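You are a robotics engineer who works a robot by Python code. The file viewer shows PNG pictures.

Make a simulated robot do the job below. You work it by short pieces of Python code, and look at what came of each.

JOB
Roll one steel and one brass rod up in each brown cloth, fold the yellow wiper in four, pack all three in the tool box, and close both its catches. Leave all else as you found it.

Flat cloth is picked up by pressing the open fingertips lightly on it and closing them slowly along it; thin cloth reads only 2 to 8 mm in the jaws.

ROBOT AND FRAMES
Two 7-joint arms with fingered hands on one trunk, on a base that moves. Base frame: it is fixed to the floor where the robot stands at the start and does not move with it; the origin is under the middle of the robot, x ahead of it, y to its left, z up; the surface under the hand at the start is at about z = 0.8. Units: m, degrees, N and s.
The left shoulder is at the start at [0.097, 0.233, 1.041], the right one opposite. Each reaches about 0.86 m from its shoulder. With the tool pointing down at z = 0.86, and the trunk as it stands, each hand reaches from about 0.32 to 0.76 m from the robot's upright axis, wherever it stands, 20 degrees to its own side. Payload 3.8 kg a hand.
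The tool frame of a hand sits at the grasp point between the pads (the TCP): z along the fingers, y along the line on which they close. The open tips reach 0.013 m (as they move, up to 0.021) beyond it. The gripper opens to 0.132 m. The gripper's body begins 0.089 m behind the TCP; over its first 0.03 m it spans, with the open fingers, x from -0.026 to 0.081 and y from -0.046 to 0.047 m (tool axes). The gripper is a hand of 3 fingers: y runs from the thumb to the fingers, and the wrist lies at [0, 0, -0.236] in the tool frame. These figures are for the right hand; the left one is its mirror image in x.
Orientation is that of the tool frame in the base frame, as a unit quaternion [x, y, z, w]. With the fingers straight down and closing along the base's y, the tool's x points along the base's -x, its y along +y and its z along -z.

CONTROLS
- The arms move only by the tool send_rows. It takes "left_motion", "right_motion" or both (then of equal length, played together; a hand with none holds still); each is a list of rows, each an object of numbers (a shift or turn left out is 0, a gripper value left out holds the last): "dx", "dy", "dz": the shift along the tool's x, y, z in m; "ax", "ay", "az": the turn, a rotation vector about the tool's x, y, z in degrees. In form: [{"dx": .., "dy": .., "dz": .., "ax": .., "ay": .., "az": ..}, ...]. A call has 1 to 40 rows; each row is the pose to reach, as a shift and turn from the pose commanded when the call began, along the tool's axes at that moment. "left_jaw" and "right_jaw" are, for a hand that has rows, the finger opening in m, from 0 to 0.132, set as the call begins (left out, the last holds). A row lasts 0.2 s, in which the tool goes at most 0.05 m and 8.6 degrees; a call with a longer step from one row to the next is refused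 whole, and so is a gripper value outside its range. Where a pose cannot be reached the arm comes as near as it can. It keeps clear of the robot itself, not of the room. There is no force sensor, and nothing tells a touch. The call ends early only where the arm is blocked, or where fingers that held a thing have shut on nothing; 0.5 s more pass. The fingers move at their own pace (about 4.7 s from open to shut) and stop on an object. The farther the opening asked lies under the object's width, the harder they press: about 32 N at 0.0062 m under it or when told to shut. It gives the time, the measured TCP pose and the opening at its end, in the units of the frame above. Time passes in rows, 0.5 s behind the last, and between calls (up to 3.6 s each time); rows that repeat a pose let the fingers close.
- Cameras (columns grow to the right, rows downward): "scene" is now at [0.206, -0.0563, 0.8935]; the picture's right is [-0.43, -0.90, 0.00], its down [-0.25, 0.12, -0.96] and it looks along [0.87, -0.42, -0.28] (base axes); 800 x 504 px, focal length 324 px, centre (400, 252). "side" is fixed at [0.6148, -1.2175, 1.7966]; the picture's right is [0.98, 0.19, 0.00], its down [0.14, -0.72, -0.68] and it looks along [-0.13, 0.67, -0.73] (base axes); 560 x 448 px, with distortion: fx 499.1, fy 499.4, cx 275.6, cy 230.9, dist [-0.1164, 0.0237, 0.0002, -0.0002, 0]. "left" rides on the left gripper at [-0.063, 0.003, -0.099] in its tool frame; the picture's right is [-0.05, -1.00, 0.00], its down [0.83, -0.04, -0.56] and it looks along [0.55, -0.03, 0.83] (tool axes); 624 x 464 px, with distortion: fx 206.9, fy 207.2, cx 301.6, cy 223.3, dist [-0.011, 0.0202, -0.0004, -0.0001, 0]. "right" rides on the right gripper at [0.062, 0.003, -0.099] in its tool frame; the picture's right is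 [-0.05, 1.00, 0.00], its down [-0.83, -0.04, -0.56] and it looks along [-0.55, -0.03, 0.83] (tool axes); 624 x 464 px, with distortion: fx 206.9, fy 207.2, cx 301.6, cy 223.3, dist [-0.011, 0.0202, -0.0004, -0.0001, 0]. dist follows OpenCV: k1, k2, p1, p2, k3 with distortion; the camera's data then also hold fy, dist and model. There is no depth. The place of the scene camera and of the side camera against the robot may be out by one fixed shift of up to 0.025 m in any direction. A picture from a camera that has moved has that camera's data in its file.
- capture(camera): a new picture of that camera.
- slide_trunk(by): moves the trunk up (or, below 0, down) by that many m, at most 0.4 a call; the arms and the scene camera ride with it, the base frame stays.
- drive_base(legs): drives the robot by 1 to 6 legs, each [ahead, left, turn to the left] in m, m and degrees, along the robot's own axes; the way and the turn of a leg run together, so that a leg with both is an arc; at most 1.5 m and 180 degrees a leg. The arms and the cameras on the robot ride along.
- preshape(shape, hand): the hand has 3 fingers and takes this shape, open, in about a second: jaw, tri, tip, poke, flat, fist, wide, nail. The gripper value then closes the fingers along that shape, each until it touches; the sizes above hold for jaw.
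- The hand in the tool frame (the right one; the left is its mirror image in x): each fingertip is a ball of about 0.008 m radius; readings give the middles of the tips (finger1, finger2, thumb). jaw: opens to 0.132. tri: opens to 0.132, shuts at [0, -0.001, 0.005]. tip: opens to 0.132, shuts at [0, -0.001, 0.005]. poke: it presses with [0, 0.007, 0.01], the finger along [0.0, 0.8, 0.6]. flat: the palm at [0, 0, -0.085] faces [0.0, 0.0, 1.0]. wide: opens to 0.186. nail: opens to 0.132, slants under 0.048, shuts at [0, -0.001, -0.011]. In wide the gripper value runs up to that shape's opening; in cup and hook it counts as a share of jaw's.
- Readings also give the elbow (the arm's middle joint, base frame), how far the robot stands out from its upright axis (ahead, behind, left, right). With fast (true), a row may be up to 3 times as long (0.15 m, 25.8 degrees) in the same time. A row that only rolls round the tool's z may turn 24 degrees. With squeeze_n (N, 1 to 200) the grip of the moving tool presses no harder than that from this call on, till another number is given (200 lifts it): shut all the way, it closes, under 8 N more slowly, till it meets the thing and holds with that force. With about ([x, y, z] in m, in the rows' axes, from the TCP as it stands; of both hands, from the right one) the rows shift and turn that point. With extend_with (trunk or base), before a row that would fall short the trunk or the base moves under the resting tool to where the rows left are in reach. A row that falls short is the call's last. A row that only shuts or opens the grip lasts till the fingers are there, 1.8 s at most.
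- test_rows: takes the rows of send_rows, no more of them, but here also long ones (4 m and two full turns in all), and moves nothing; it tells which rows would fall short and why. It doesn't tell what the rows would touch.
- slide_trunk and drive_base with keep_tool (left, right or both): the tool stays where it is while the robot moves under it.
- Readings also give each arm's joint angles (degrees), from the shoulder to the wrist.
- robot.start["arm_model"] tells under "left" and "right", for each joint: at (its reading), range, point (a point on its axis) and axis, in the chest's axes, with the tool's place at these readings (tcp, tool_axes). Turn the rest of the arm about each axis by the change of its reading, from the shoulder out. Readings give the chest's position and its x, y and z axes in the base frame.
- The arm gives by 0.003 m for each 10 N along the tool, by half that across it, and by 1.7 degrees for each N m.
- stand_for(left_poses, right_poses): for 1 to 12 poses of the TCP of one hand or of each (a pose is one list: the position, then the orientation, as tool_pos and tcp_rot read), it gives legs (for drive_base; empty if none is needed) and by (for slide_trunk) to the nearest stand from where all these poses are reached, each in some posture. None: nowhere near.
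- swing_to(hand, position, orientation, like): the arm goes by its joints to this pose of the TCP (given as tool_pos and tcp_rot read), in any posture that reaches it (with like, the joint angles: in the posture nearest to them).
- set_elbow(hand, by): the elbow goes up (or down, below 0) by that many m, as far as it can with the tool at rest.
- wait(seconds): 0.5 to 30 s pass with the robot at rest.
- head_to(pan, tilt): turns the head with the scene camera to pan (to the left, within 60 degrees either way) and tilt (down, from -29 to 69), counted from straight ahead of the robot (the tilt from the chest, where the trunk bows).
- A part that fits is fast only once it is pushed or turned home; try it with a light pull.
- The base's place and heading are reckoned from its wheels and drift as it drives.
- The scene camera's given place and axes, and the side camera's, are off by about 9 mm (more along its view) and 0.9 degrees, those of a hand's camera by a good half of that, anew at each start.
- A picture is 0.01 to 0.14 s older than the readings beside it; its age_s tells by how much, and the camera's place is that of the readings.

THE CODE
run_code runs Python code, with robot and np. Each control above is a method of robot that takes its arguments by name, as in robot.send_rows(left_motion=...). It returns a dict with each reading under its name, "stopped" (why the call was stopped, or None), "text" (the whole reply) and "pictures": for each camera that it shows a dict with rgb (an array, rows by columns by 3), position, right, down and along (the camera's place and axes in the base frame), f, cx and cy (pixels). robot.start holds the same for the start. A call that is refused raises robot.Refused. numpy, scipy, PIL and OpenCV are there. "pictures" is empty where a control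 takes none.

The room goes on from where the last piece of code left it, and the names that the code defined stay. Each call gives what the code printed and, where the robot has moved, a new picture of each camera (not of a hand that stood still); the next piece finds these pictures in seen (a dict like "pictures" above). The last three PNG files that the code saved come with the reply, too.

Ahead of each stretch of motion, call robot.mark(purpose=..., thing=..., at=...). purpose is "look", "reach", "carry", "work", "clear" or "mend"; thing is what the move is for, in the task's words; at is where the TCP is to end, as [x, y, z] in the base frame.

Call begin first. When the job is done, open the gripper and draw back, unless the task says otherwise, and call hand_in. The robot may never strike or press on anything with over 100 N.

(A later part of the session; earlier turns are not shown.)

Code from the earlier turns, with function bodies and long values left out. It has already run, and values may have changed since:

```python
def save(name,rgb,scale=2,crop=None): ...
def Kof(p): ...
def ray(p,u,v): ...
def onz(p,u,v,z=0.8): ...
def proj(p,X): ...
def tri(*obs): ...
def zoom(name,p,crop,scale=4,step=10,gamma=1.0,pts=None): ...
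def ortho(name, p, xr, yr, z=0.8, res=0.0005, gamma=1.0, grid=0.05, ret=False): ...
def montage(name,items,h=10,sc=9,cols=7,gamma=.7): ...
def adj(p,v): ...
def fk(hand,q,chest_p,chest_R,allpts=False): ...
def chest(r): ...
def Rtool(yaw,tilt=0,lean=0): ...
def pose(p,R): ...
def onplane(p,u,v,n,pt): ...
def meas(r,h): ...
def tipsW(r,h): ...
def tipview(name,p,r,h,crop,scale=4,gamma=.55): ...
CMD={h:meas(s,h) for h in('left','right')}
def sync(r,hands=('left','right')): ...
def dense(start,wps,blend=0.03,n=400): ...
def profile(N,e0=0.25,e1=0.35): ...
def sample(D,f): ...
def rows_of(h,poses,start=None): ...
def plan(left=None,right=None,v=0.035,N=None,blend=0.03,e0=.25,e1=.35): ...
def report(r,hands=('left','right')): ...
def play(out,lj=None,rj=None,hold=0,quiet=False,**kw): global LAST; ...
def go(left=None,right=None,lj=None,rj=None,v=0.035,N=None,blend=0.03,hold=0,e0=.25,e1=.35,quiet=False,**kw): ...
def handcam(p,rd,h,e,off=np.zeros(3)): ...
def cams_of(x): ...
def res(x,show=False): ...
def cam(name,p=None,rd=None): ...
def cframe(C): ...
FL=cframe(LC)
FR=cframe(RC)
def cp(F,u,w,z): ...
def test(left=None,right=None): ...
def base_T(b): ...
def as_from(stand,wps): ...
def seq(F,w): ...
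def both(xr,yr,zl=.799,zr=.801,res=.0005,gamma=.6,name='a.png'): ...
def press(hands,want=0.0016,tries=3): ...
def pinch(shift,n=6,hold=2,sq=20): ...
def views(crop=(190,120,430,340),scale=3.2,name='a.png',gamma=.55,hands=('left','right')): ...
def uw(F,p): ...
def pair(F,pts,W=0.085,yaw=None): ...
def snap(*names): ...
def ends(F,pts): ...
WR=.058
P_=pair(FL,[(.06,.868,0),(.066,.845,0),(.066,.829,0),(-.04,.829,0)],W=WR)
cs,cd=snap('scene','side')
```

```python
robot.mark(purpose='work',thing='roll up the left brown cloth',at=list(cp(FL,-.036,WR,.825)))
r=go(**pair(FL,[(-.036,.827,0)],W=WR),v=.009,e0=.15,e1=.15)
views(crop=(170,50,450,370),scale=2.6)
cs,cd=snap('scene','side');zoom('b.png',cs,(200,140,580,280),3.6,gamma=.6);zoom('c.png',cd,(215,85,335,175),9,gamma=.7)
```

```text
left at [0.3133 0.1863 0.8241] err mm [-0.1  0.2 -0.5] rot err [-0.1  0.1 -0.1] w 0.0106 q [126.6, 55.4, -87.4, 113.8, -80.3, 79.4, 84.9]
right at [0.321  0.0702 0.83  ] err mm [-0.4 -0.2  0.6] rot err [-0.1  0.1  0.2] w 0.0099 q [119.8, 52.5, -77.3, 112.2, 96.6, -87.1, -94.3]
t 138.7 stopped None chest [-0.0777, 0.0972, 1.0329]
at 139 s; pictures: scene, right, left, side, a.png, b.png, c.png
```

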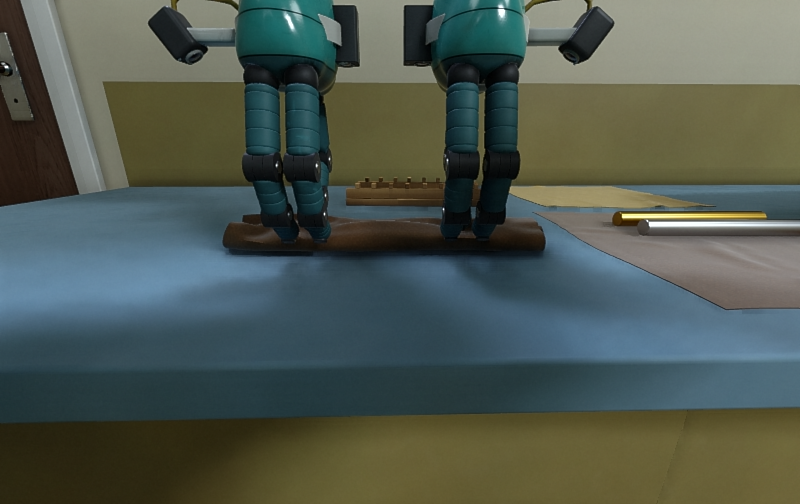

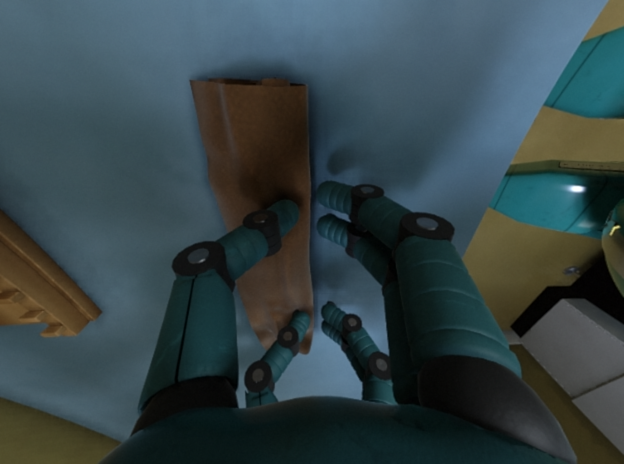

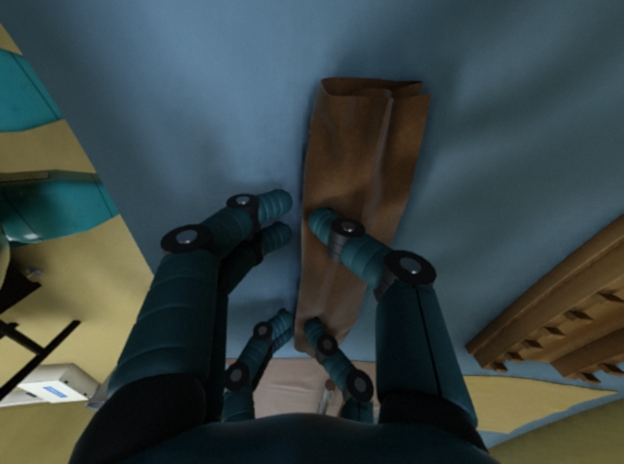

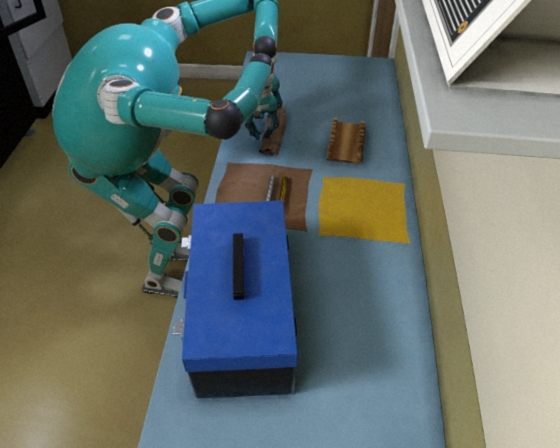

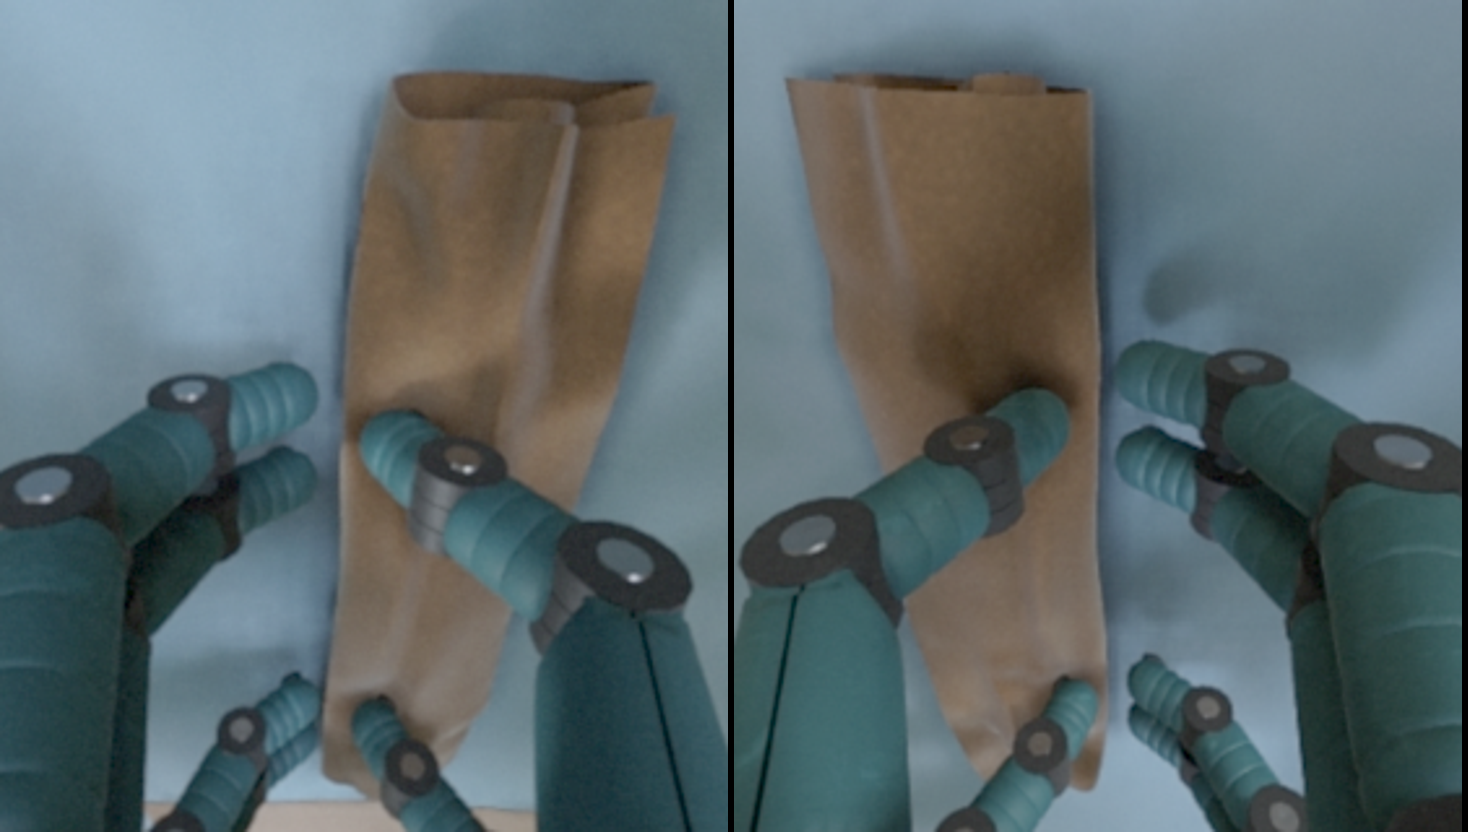

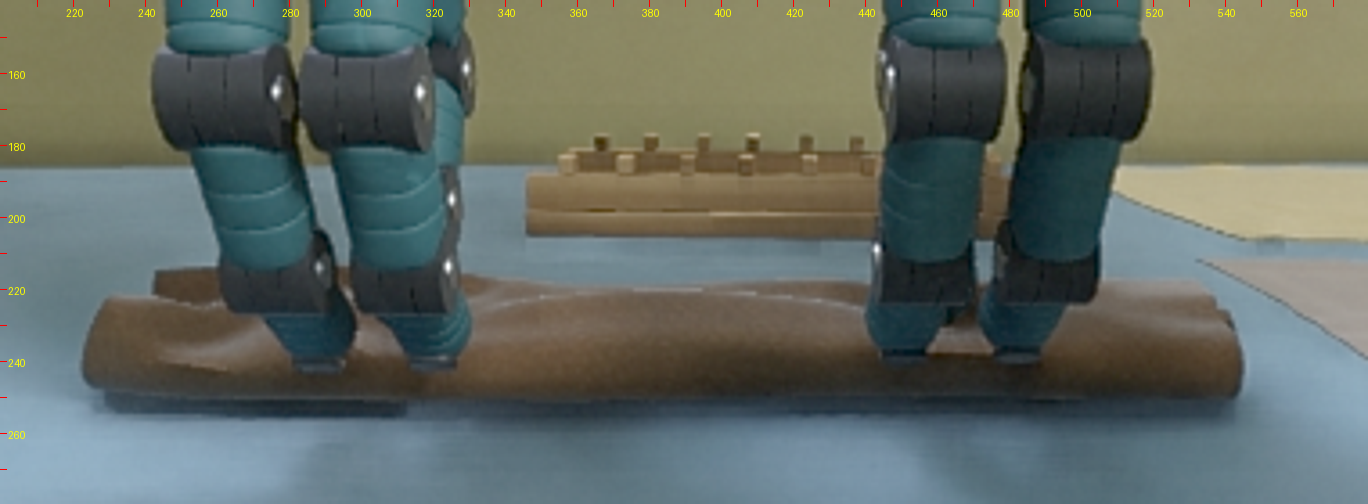

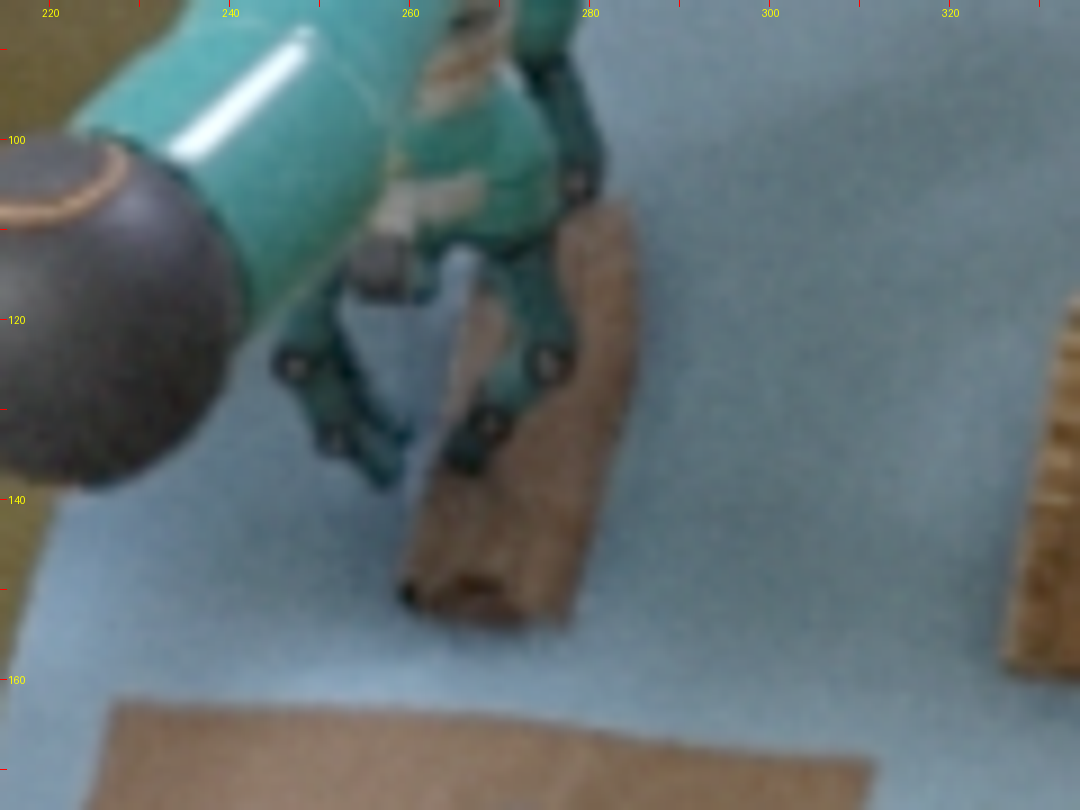

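```python
robot.mark(purpose='work',thing='roll up the left brown cloth',at=list(cp(FL,-.09,WR,.825)))
r=go(**pair(FL,[(-.038,.852,0),(.014,.852,0),(.014,.828,0)],W=WR),v=.018,blend=.012)
r=go(**pair(FL,[(.008,.8268,0),(-.088,.8268,0)],W=WR),v=.011,blend=.003,e0=.12,e1=.12)
views(crop=(170,50,450,370),scale=2.6)
cs,cd=snap('scene','side');zoom('b.png',cs,(170,150,610,310),3.2,gamma=.6);zoom('c.png',cd,(205,85,325,175),9,gamma=.7)
```

```text
left at [0.3636 0.1896 0.8264] err mm [0.3 0.1 0.8] rot err [ 0.1  0.1 -0.1] w 0.0102 q [126.8, 53.1, -88.0, 102.6, -78.9, 80.5, 75.8]
right at [0.371  0.074  0.8312] err mm [-0.3  0.2  0.8] rot err [-0.   0.2  0.2] w 0.0103 q [120.5, 50.4, -78.0, 101.0, 96.9, -87.7, -103.4]
t 141.5 stopped None chest [-0.0776, 0.0974, 1.031]
left at [0.2615 0.1822 0.8243] err mm [-0.  -0.3 -0.1] rot err [-0.1  0.1 -0.1] w 0.0106 q [128.7, 56.5, -88.0, 124.2, -80.5, 77.5, 94.3]
right at [0.2693 0.0671 0.8296] err mm [-0.3  0.3  0.4] rot err [-0.1  0.2  0.1] w 0.0087 q [120.4, 53.4, -76.9, 122.6, 97.0, -86.3, -84.7]
t 144.3 stopped None chest [-0.0775, 0.0973, 1.032]
at 144 s; pictures: scene, right, left, side, a.png, b.png, c.png
```

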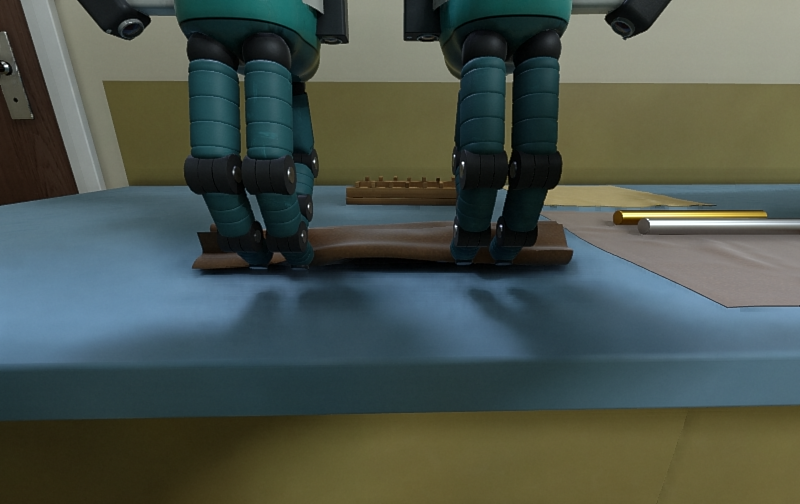

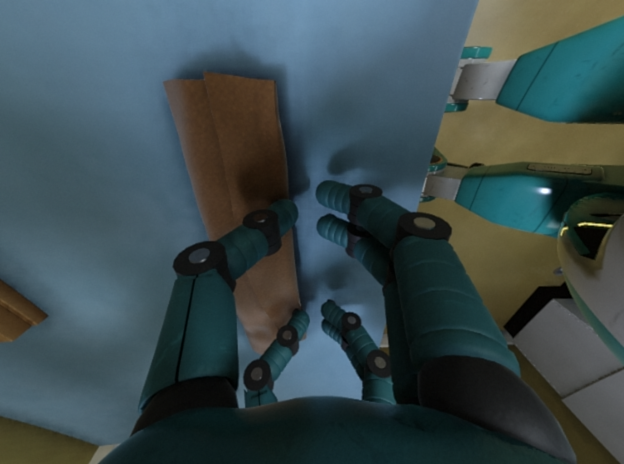

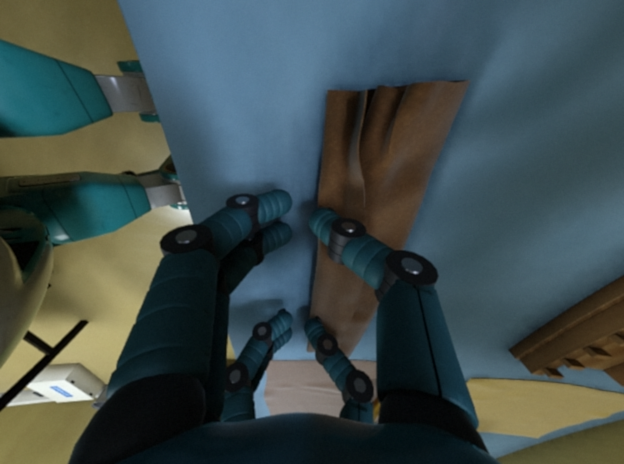

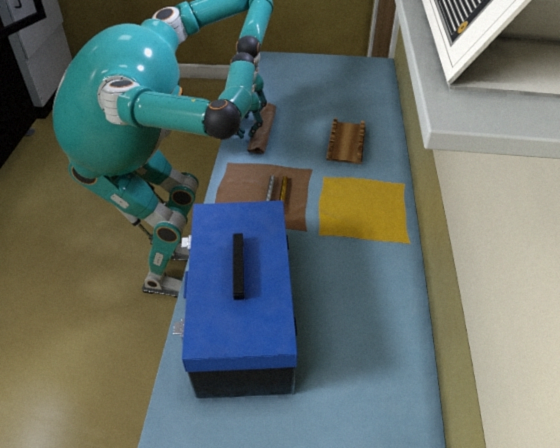

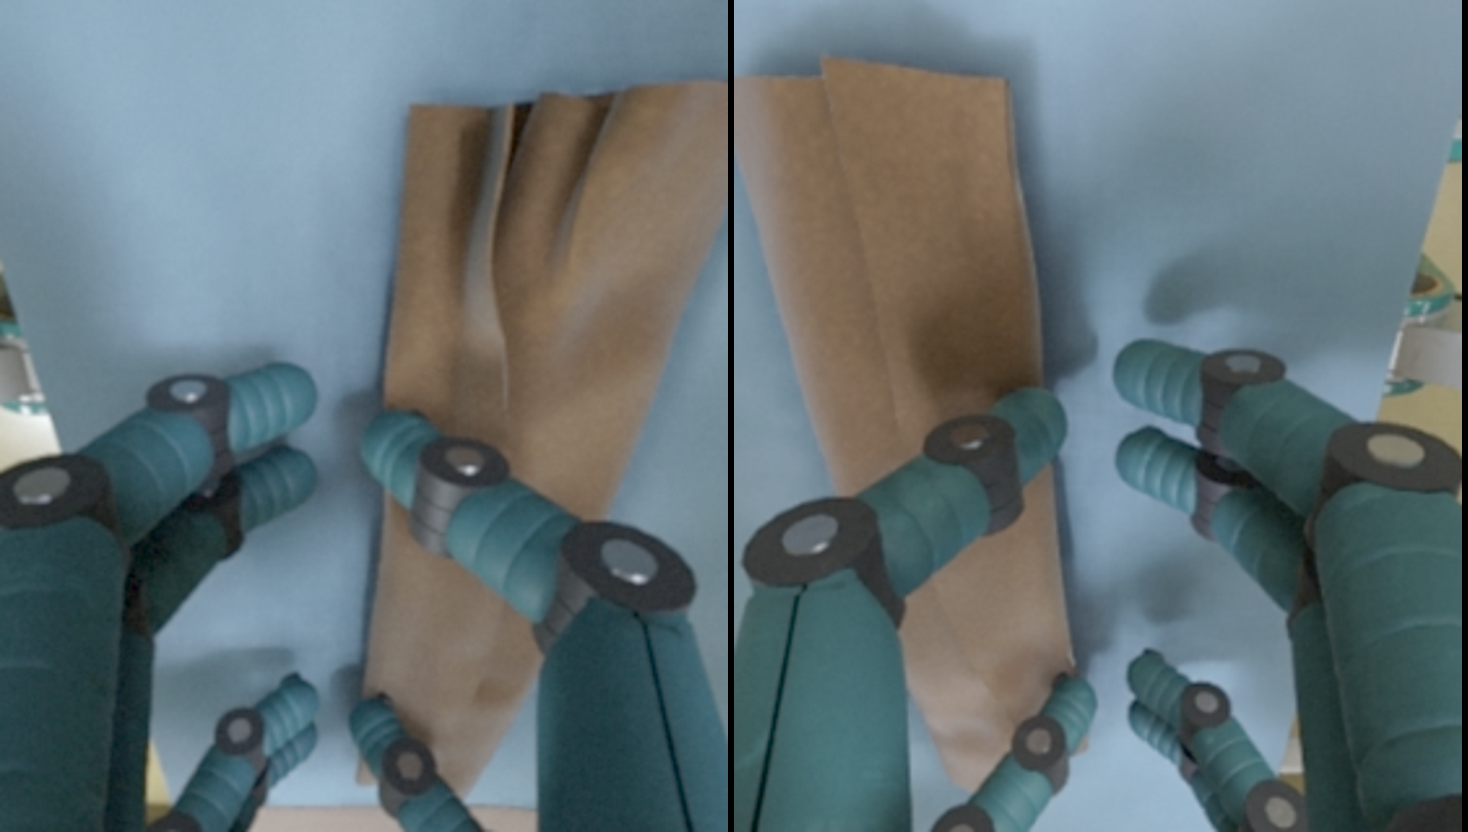

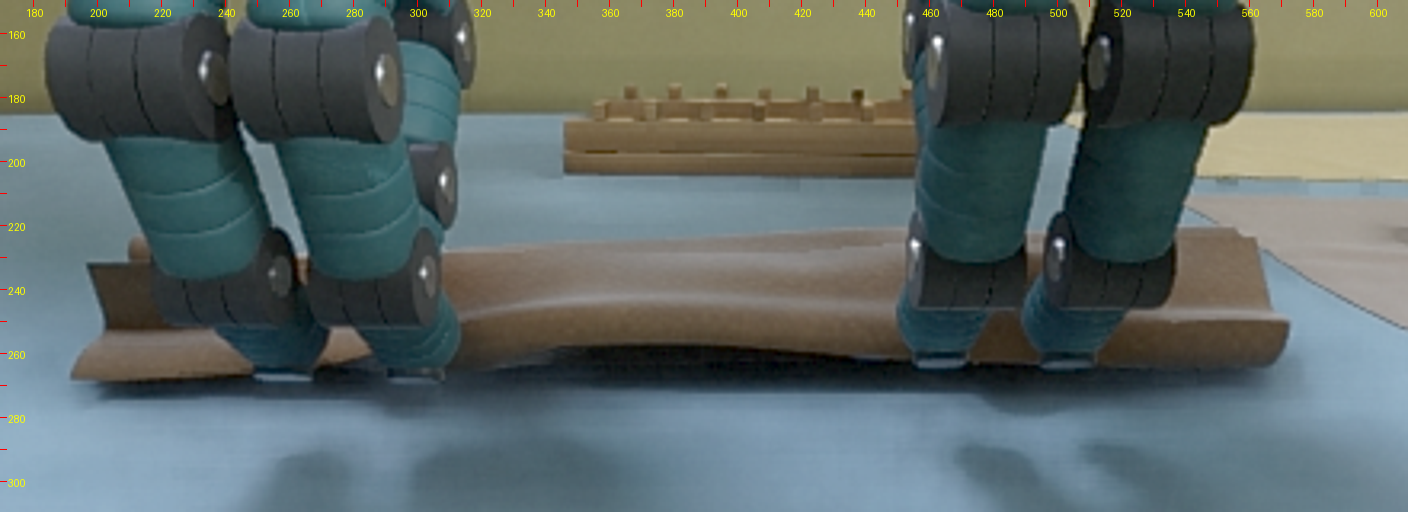

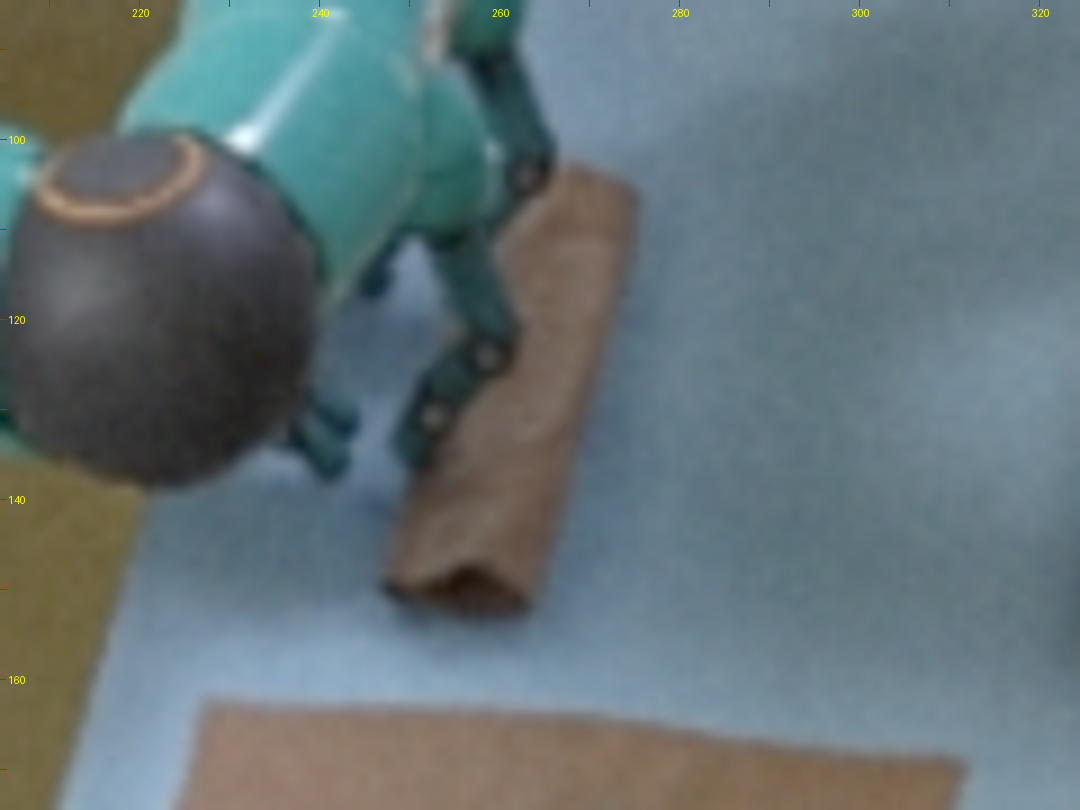

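```python
robot.mark(purpose='work',thing='roll up the left brown cloth',at=list(cp(FL,-.014,WR,.85)))
r=go(**pair(FL,[(-.092,.856,0),(-.03,.862,0),(-.014,.856,0)],W=WR),v=.02,blend=.012)
both((.23,.41),(-.03,.29),res=.0004,zl=.81,zr=.814)
cs,cd=snap('scene','side');zoom('b.png',cs,(170,150,610,310),3.2,gamma=.6);zoom('c.png',cd,(225,95,305,165),13,gamma=.6)
```

```text
left at [0.3358 0.1877 0.8531] err mm [ 0.4  0.1 -0.5] rot err [0.1 0.2 0. ] w 0.0106 q [129.1, 55.3, -85.7, 108.2, -76.6, 82.8, 80.0]
right at [0.3435 0.0717 0.8584] err mm [ 0.1 -0.2  0. ] rot err [-0.1  0.2  0.2] w 0.0087 q [122.5, 52.3, -75.7, 106.7, 99.7, -90.0, -98.8]
t 146.3 stopped None chest [-0.0775, 0.0972, 1.0313]
at 146 s; pictures: scene, right, left, side, a.png, b.png, c.png
```

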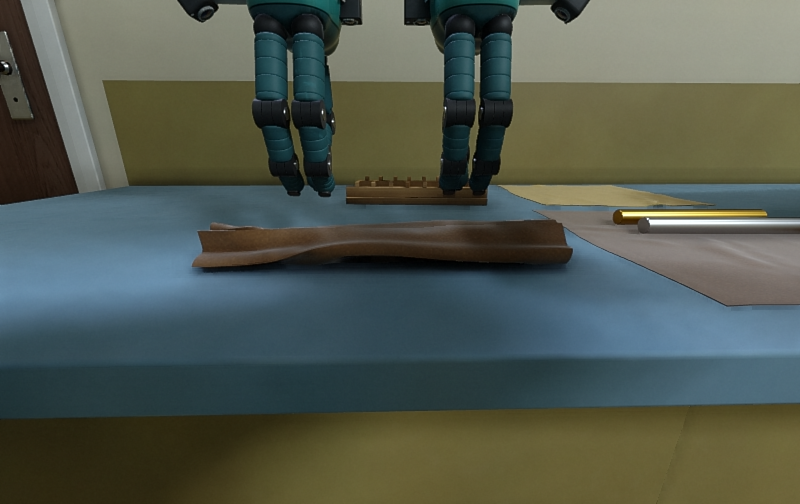

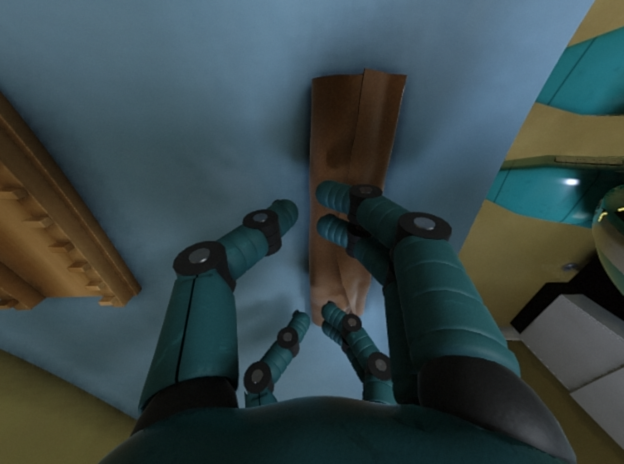

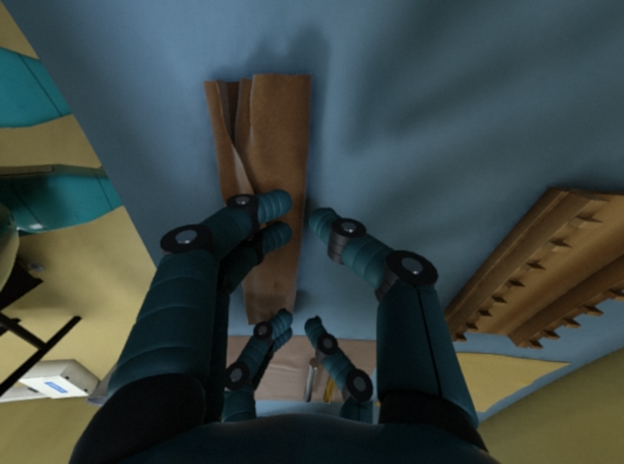

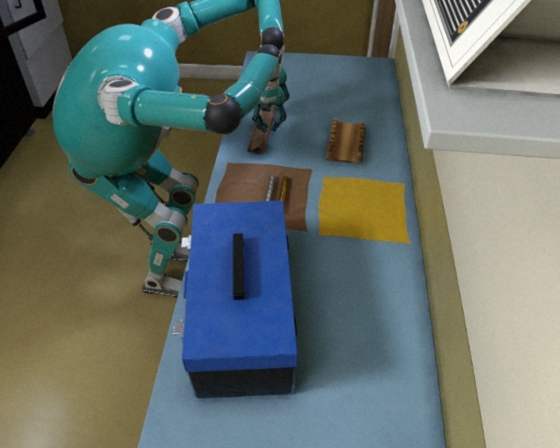

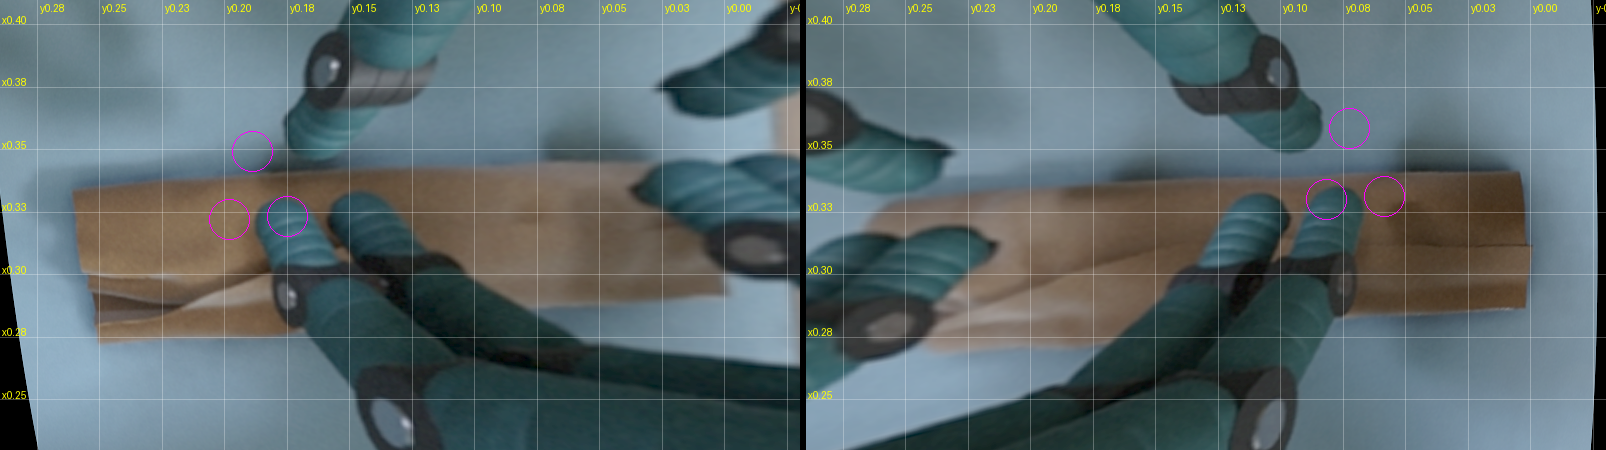

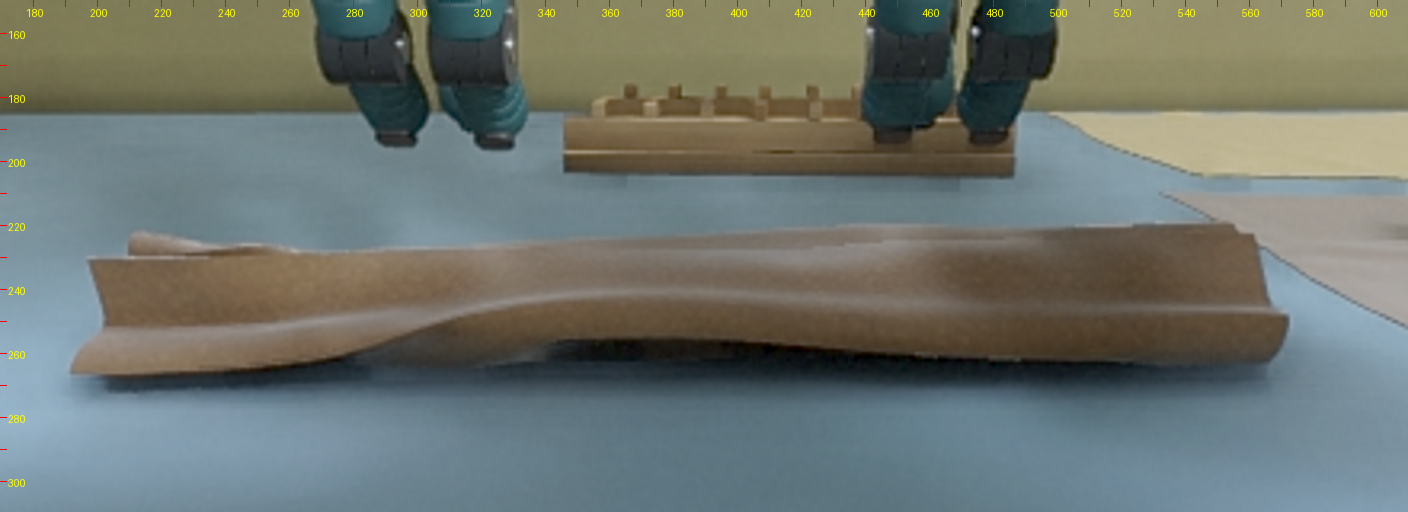

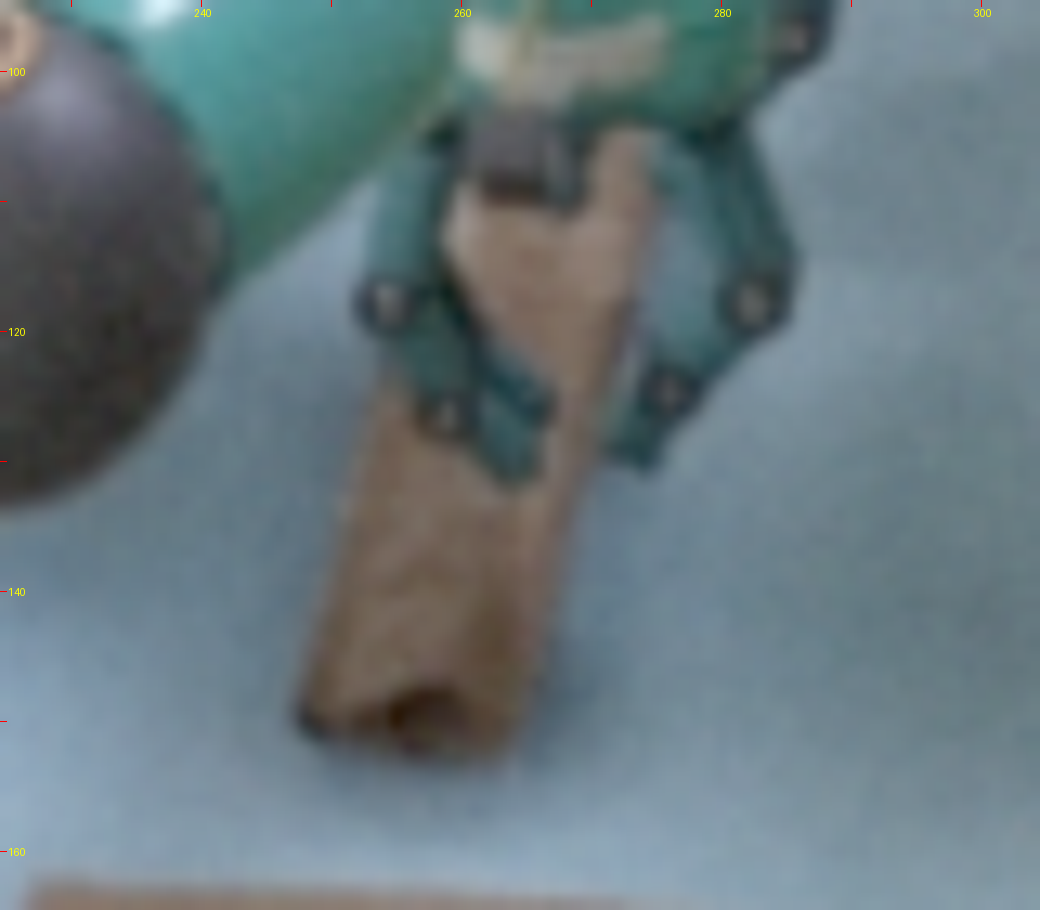

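```python
robot.mark(purpose='work',thing='roll up the left brown cloth',at=list(cp(FL,-.108,WR,.824)))
r=go(**pair(FL,[(-.008,.829,0),(-.016,.8258,0),(-.106,.8258,0)],W=WR),v=.011,blend=.004,e0=.12,e1=.12)
views(crop=(170,50,450,370),scale=2.6)
cs,cd=snap('scene','side');zoom('b.png',cs,(130,170,650,340),2.8,gamma=.6);zoom('c.png',cd,(215,95,295,165),13,gamma=.6)
```

```text
left at [0.244  0.1815 0.8247] err mm [0.4 0.3 1.3] rot err [-0.1 -0.1 -0.1] w 0.01 q [128.3, 56.5, -86.9, 127.8, -81.2, 77.8, 97.9]
right at [0.2516 0.0652 0.8292] err mm [-0.  -0.3  1. ] rot err [-0.1  0.1  0.2] w 0.0099 q [120.4, 53.4, -76.4, 126.1, 96.9, -86.3, -81.3]
t 149.3 stopped None chest [-0.0777, 0.0972, 1.0319]
at 150 s; pictures: scene, right, left, side, a.png, b.png, c.png
```

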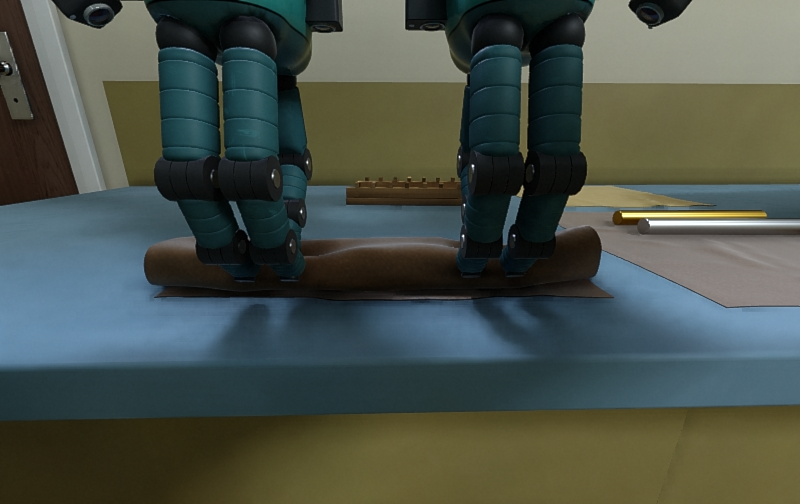

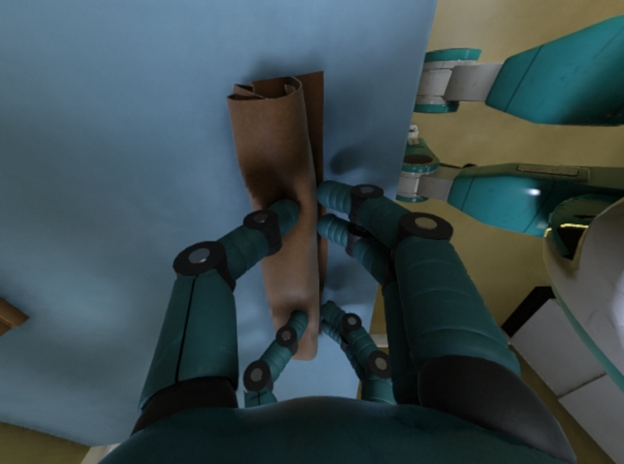

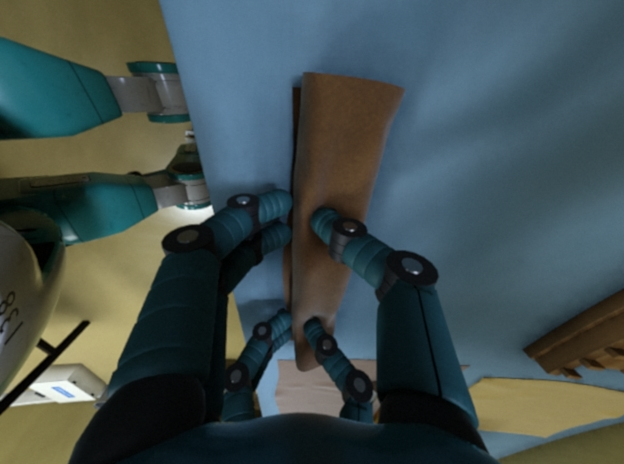

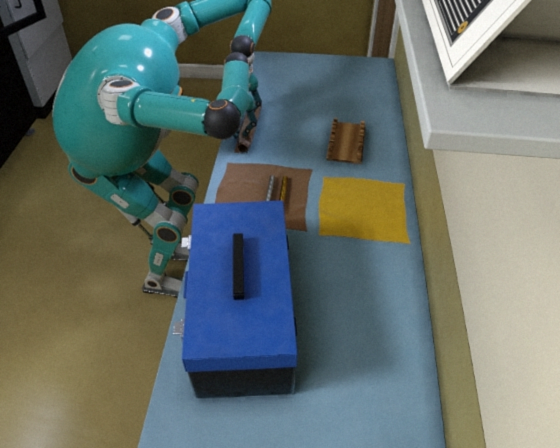

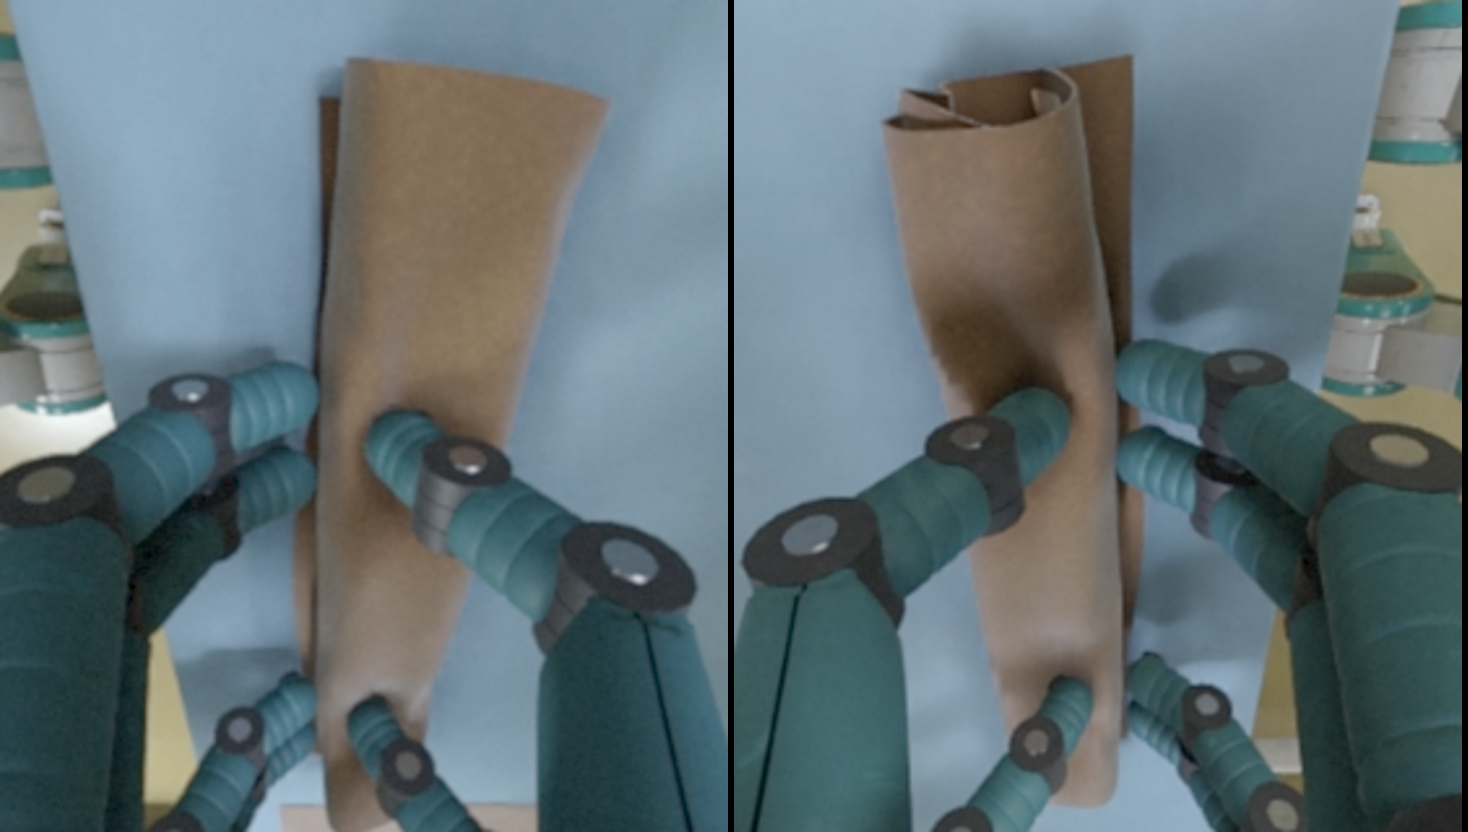

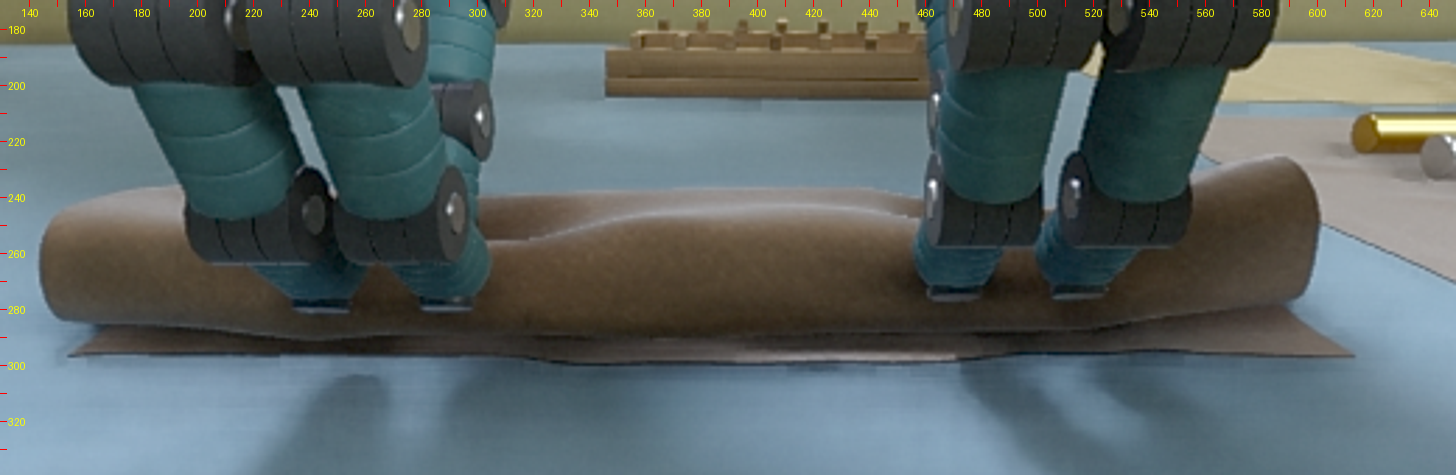

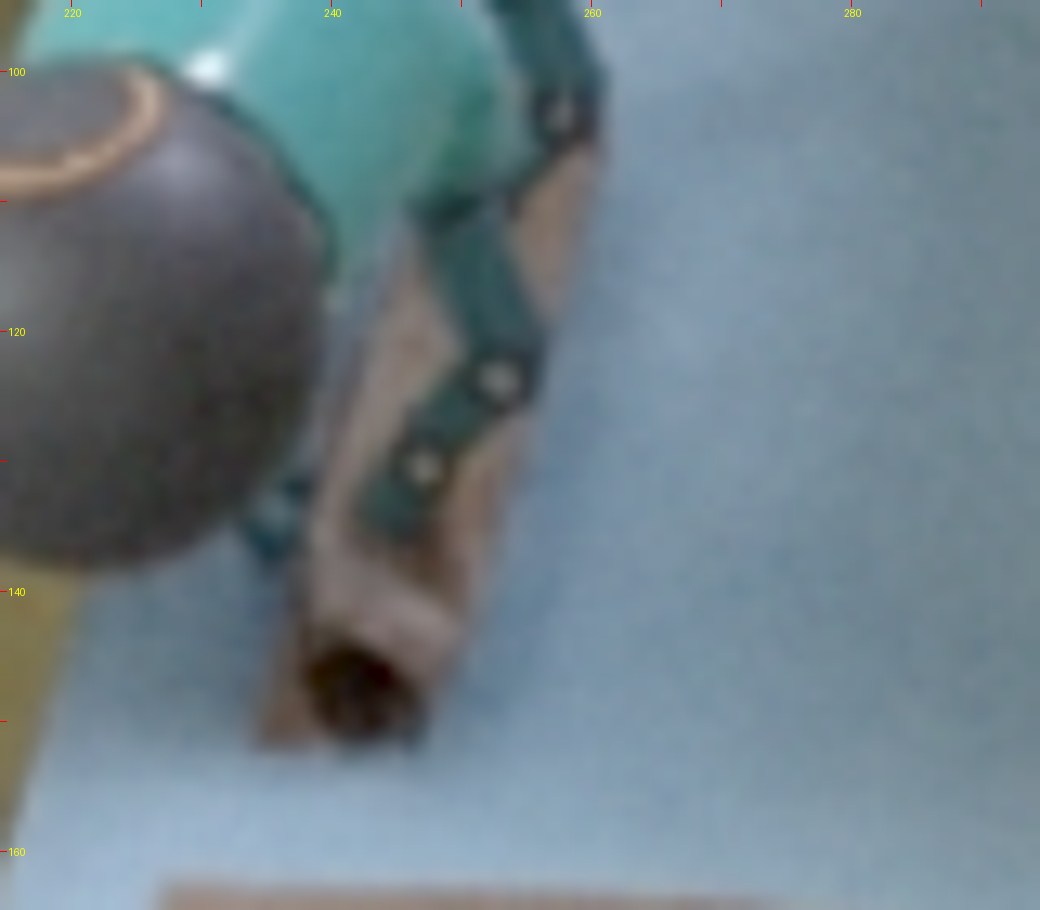

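```python
robot.mark(purpose='clear',thing='left roll',at=list(cp(FL,.06,.085,.88)))
r=go(**pair(FL,[(-.106,.862,0),(-.03,.885,0),(.06,.885,-1)],W=.075),lj=.032,rj=.032,v=.03)
PR1={n:c for n,c in zip(('left','right','scene','side'),snap('left','right','scene','side'))}
zoom('a.png',PR1['scene'],(130,170,650,340),2.8,gamma=.6)
robot.mark(purpose='reach',thing='right brown cloth',at=list(cp(FR,.06,-.075,.885)))
r=robot.drive_base(legs=[[0.014,-0.313,1.0]]);LAST=r;sync(r);report(r);print(r['robot x, y, heading'],r['stopped'])
cs,cr=snap('scene','right');zoom('b.png',cs,(0,190,200,310),7,gamma=.55)
both((.2,.58),(-.36,.03),res=.0005,name='c.png')
```

```text
left at [0.4086 0.2098 0.8825] err mm [ 0.6  0.1 -0.1] rot err [ 0.   0.1 -0.1] w 0.0316 q [129.5, 53.0, -84.5, 89.9, -74.2, 88.4, 64.7]
right at [0.4188 0.0599 0.8874] err mm [ 0.4 -0.1  0. ] rot err [ 0.  -0.   0.2] w 0.0307 q [124.5, 50.2, -75.4, 88.3, 101.2, -94.3, -114.3]
t 152.3 stopped None chest [-0.0774, 0.0974, 1.031]
left at [ 0.4422 -0.081   0.8828] err mm [0. 0. 0.] rot err [0. 0. 0.] w 0.0316 q [129.5, 53.1, -84.5, 90.1, -74.3, 88.4, 64.9]
right at [ 0.4555 -0.2304  0.8873] err mm [0. 0. 0.] rot err [0. 0. 0.] w 0.0307 q [124.5, 50.2, -75.4, 88.4, 101.1, -94.3, -114.1]
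t 155.9 stopped None chest [-0.0409, -0.2036, 1.0311]
[-0.0905, -0.2077, 5.1] None
at 156 s; pictures: scene, right, left, side, a.png, b.png, c.png
```

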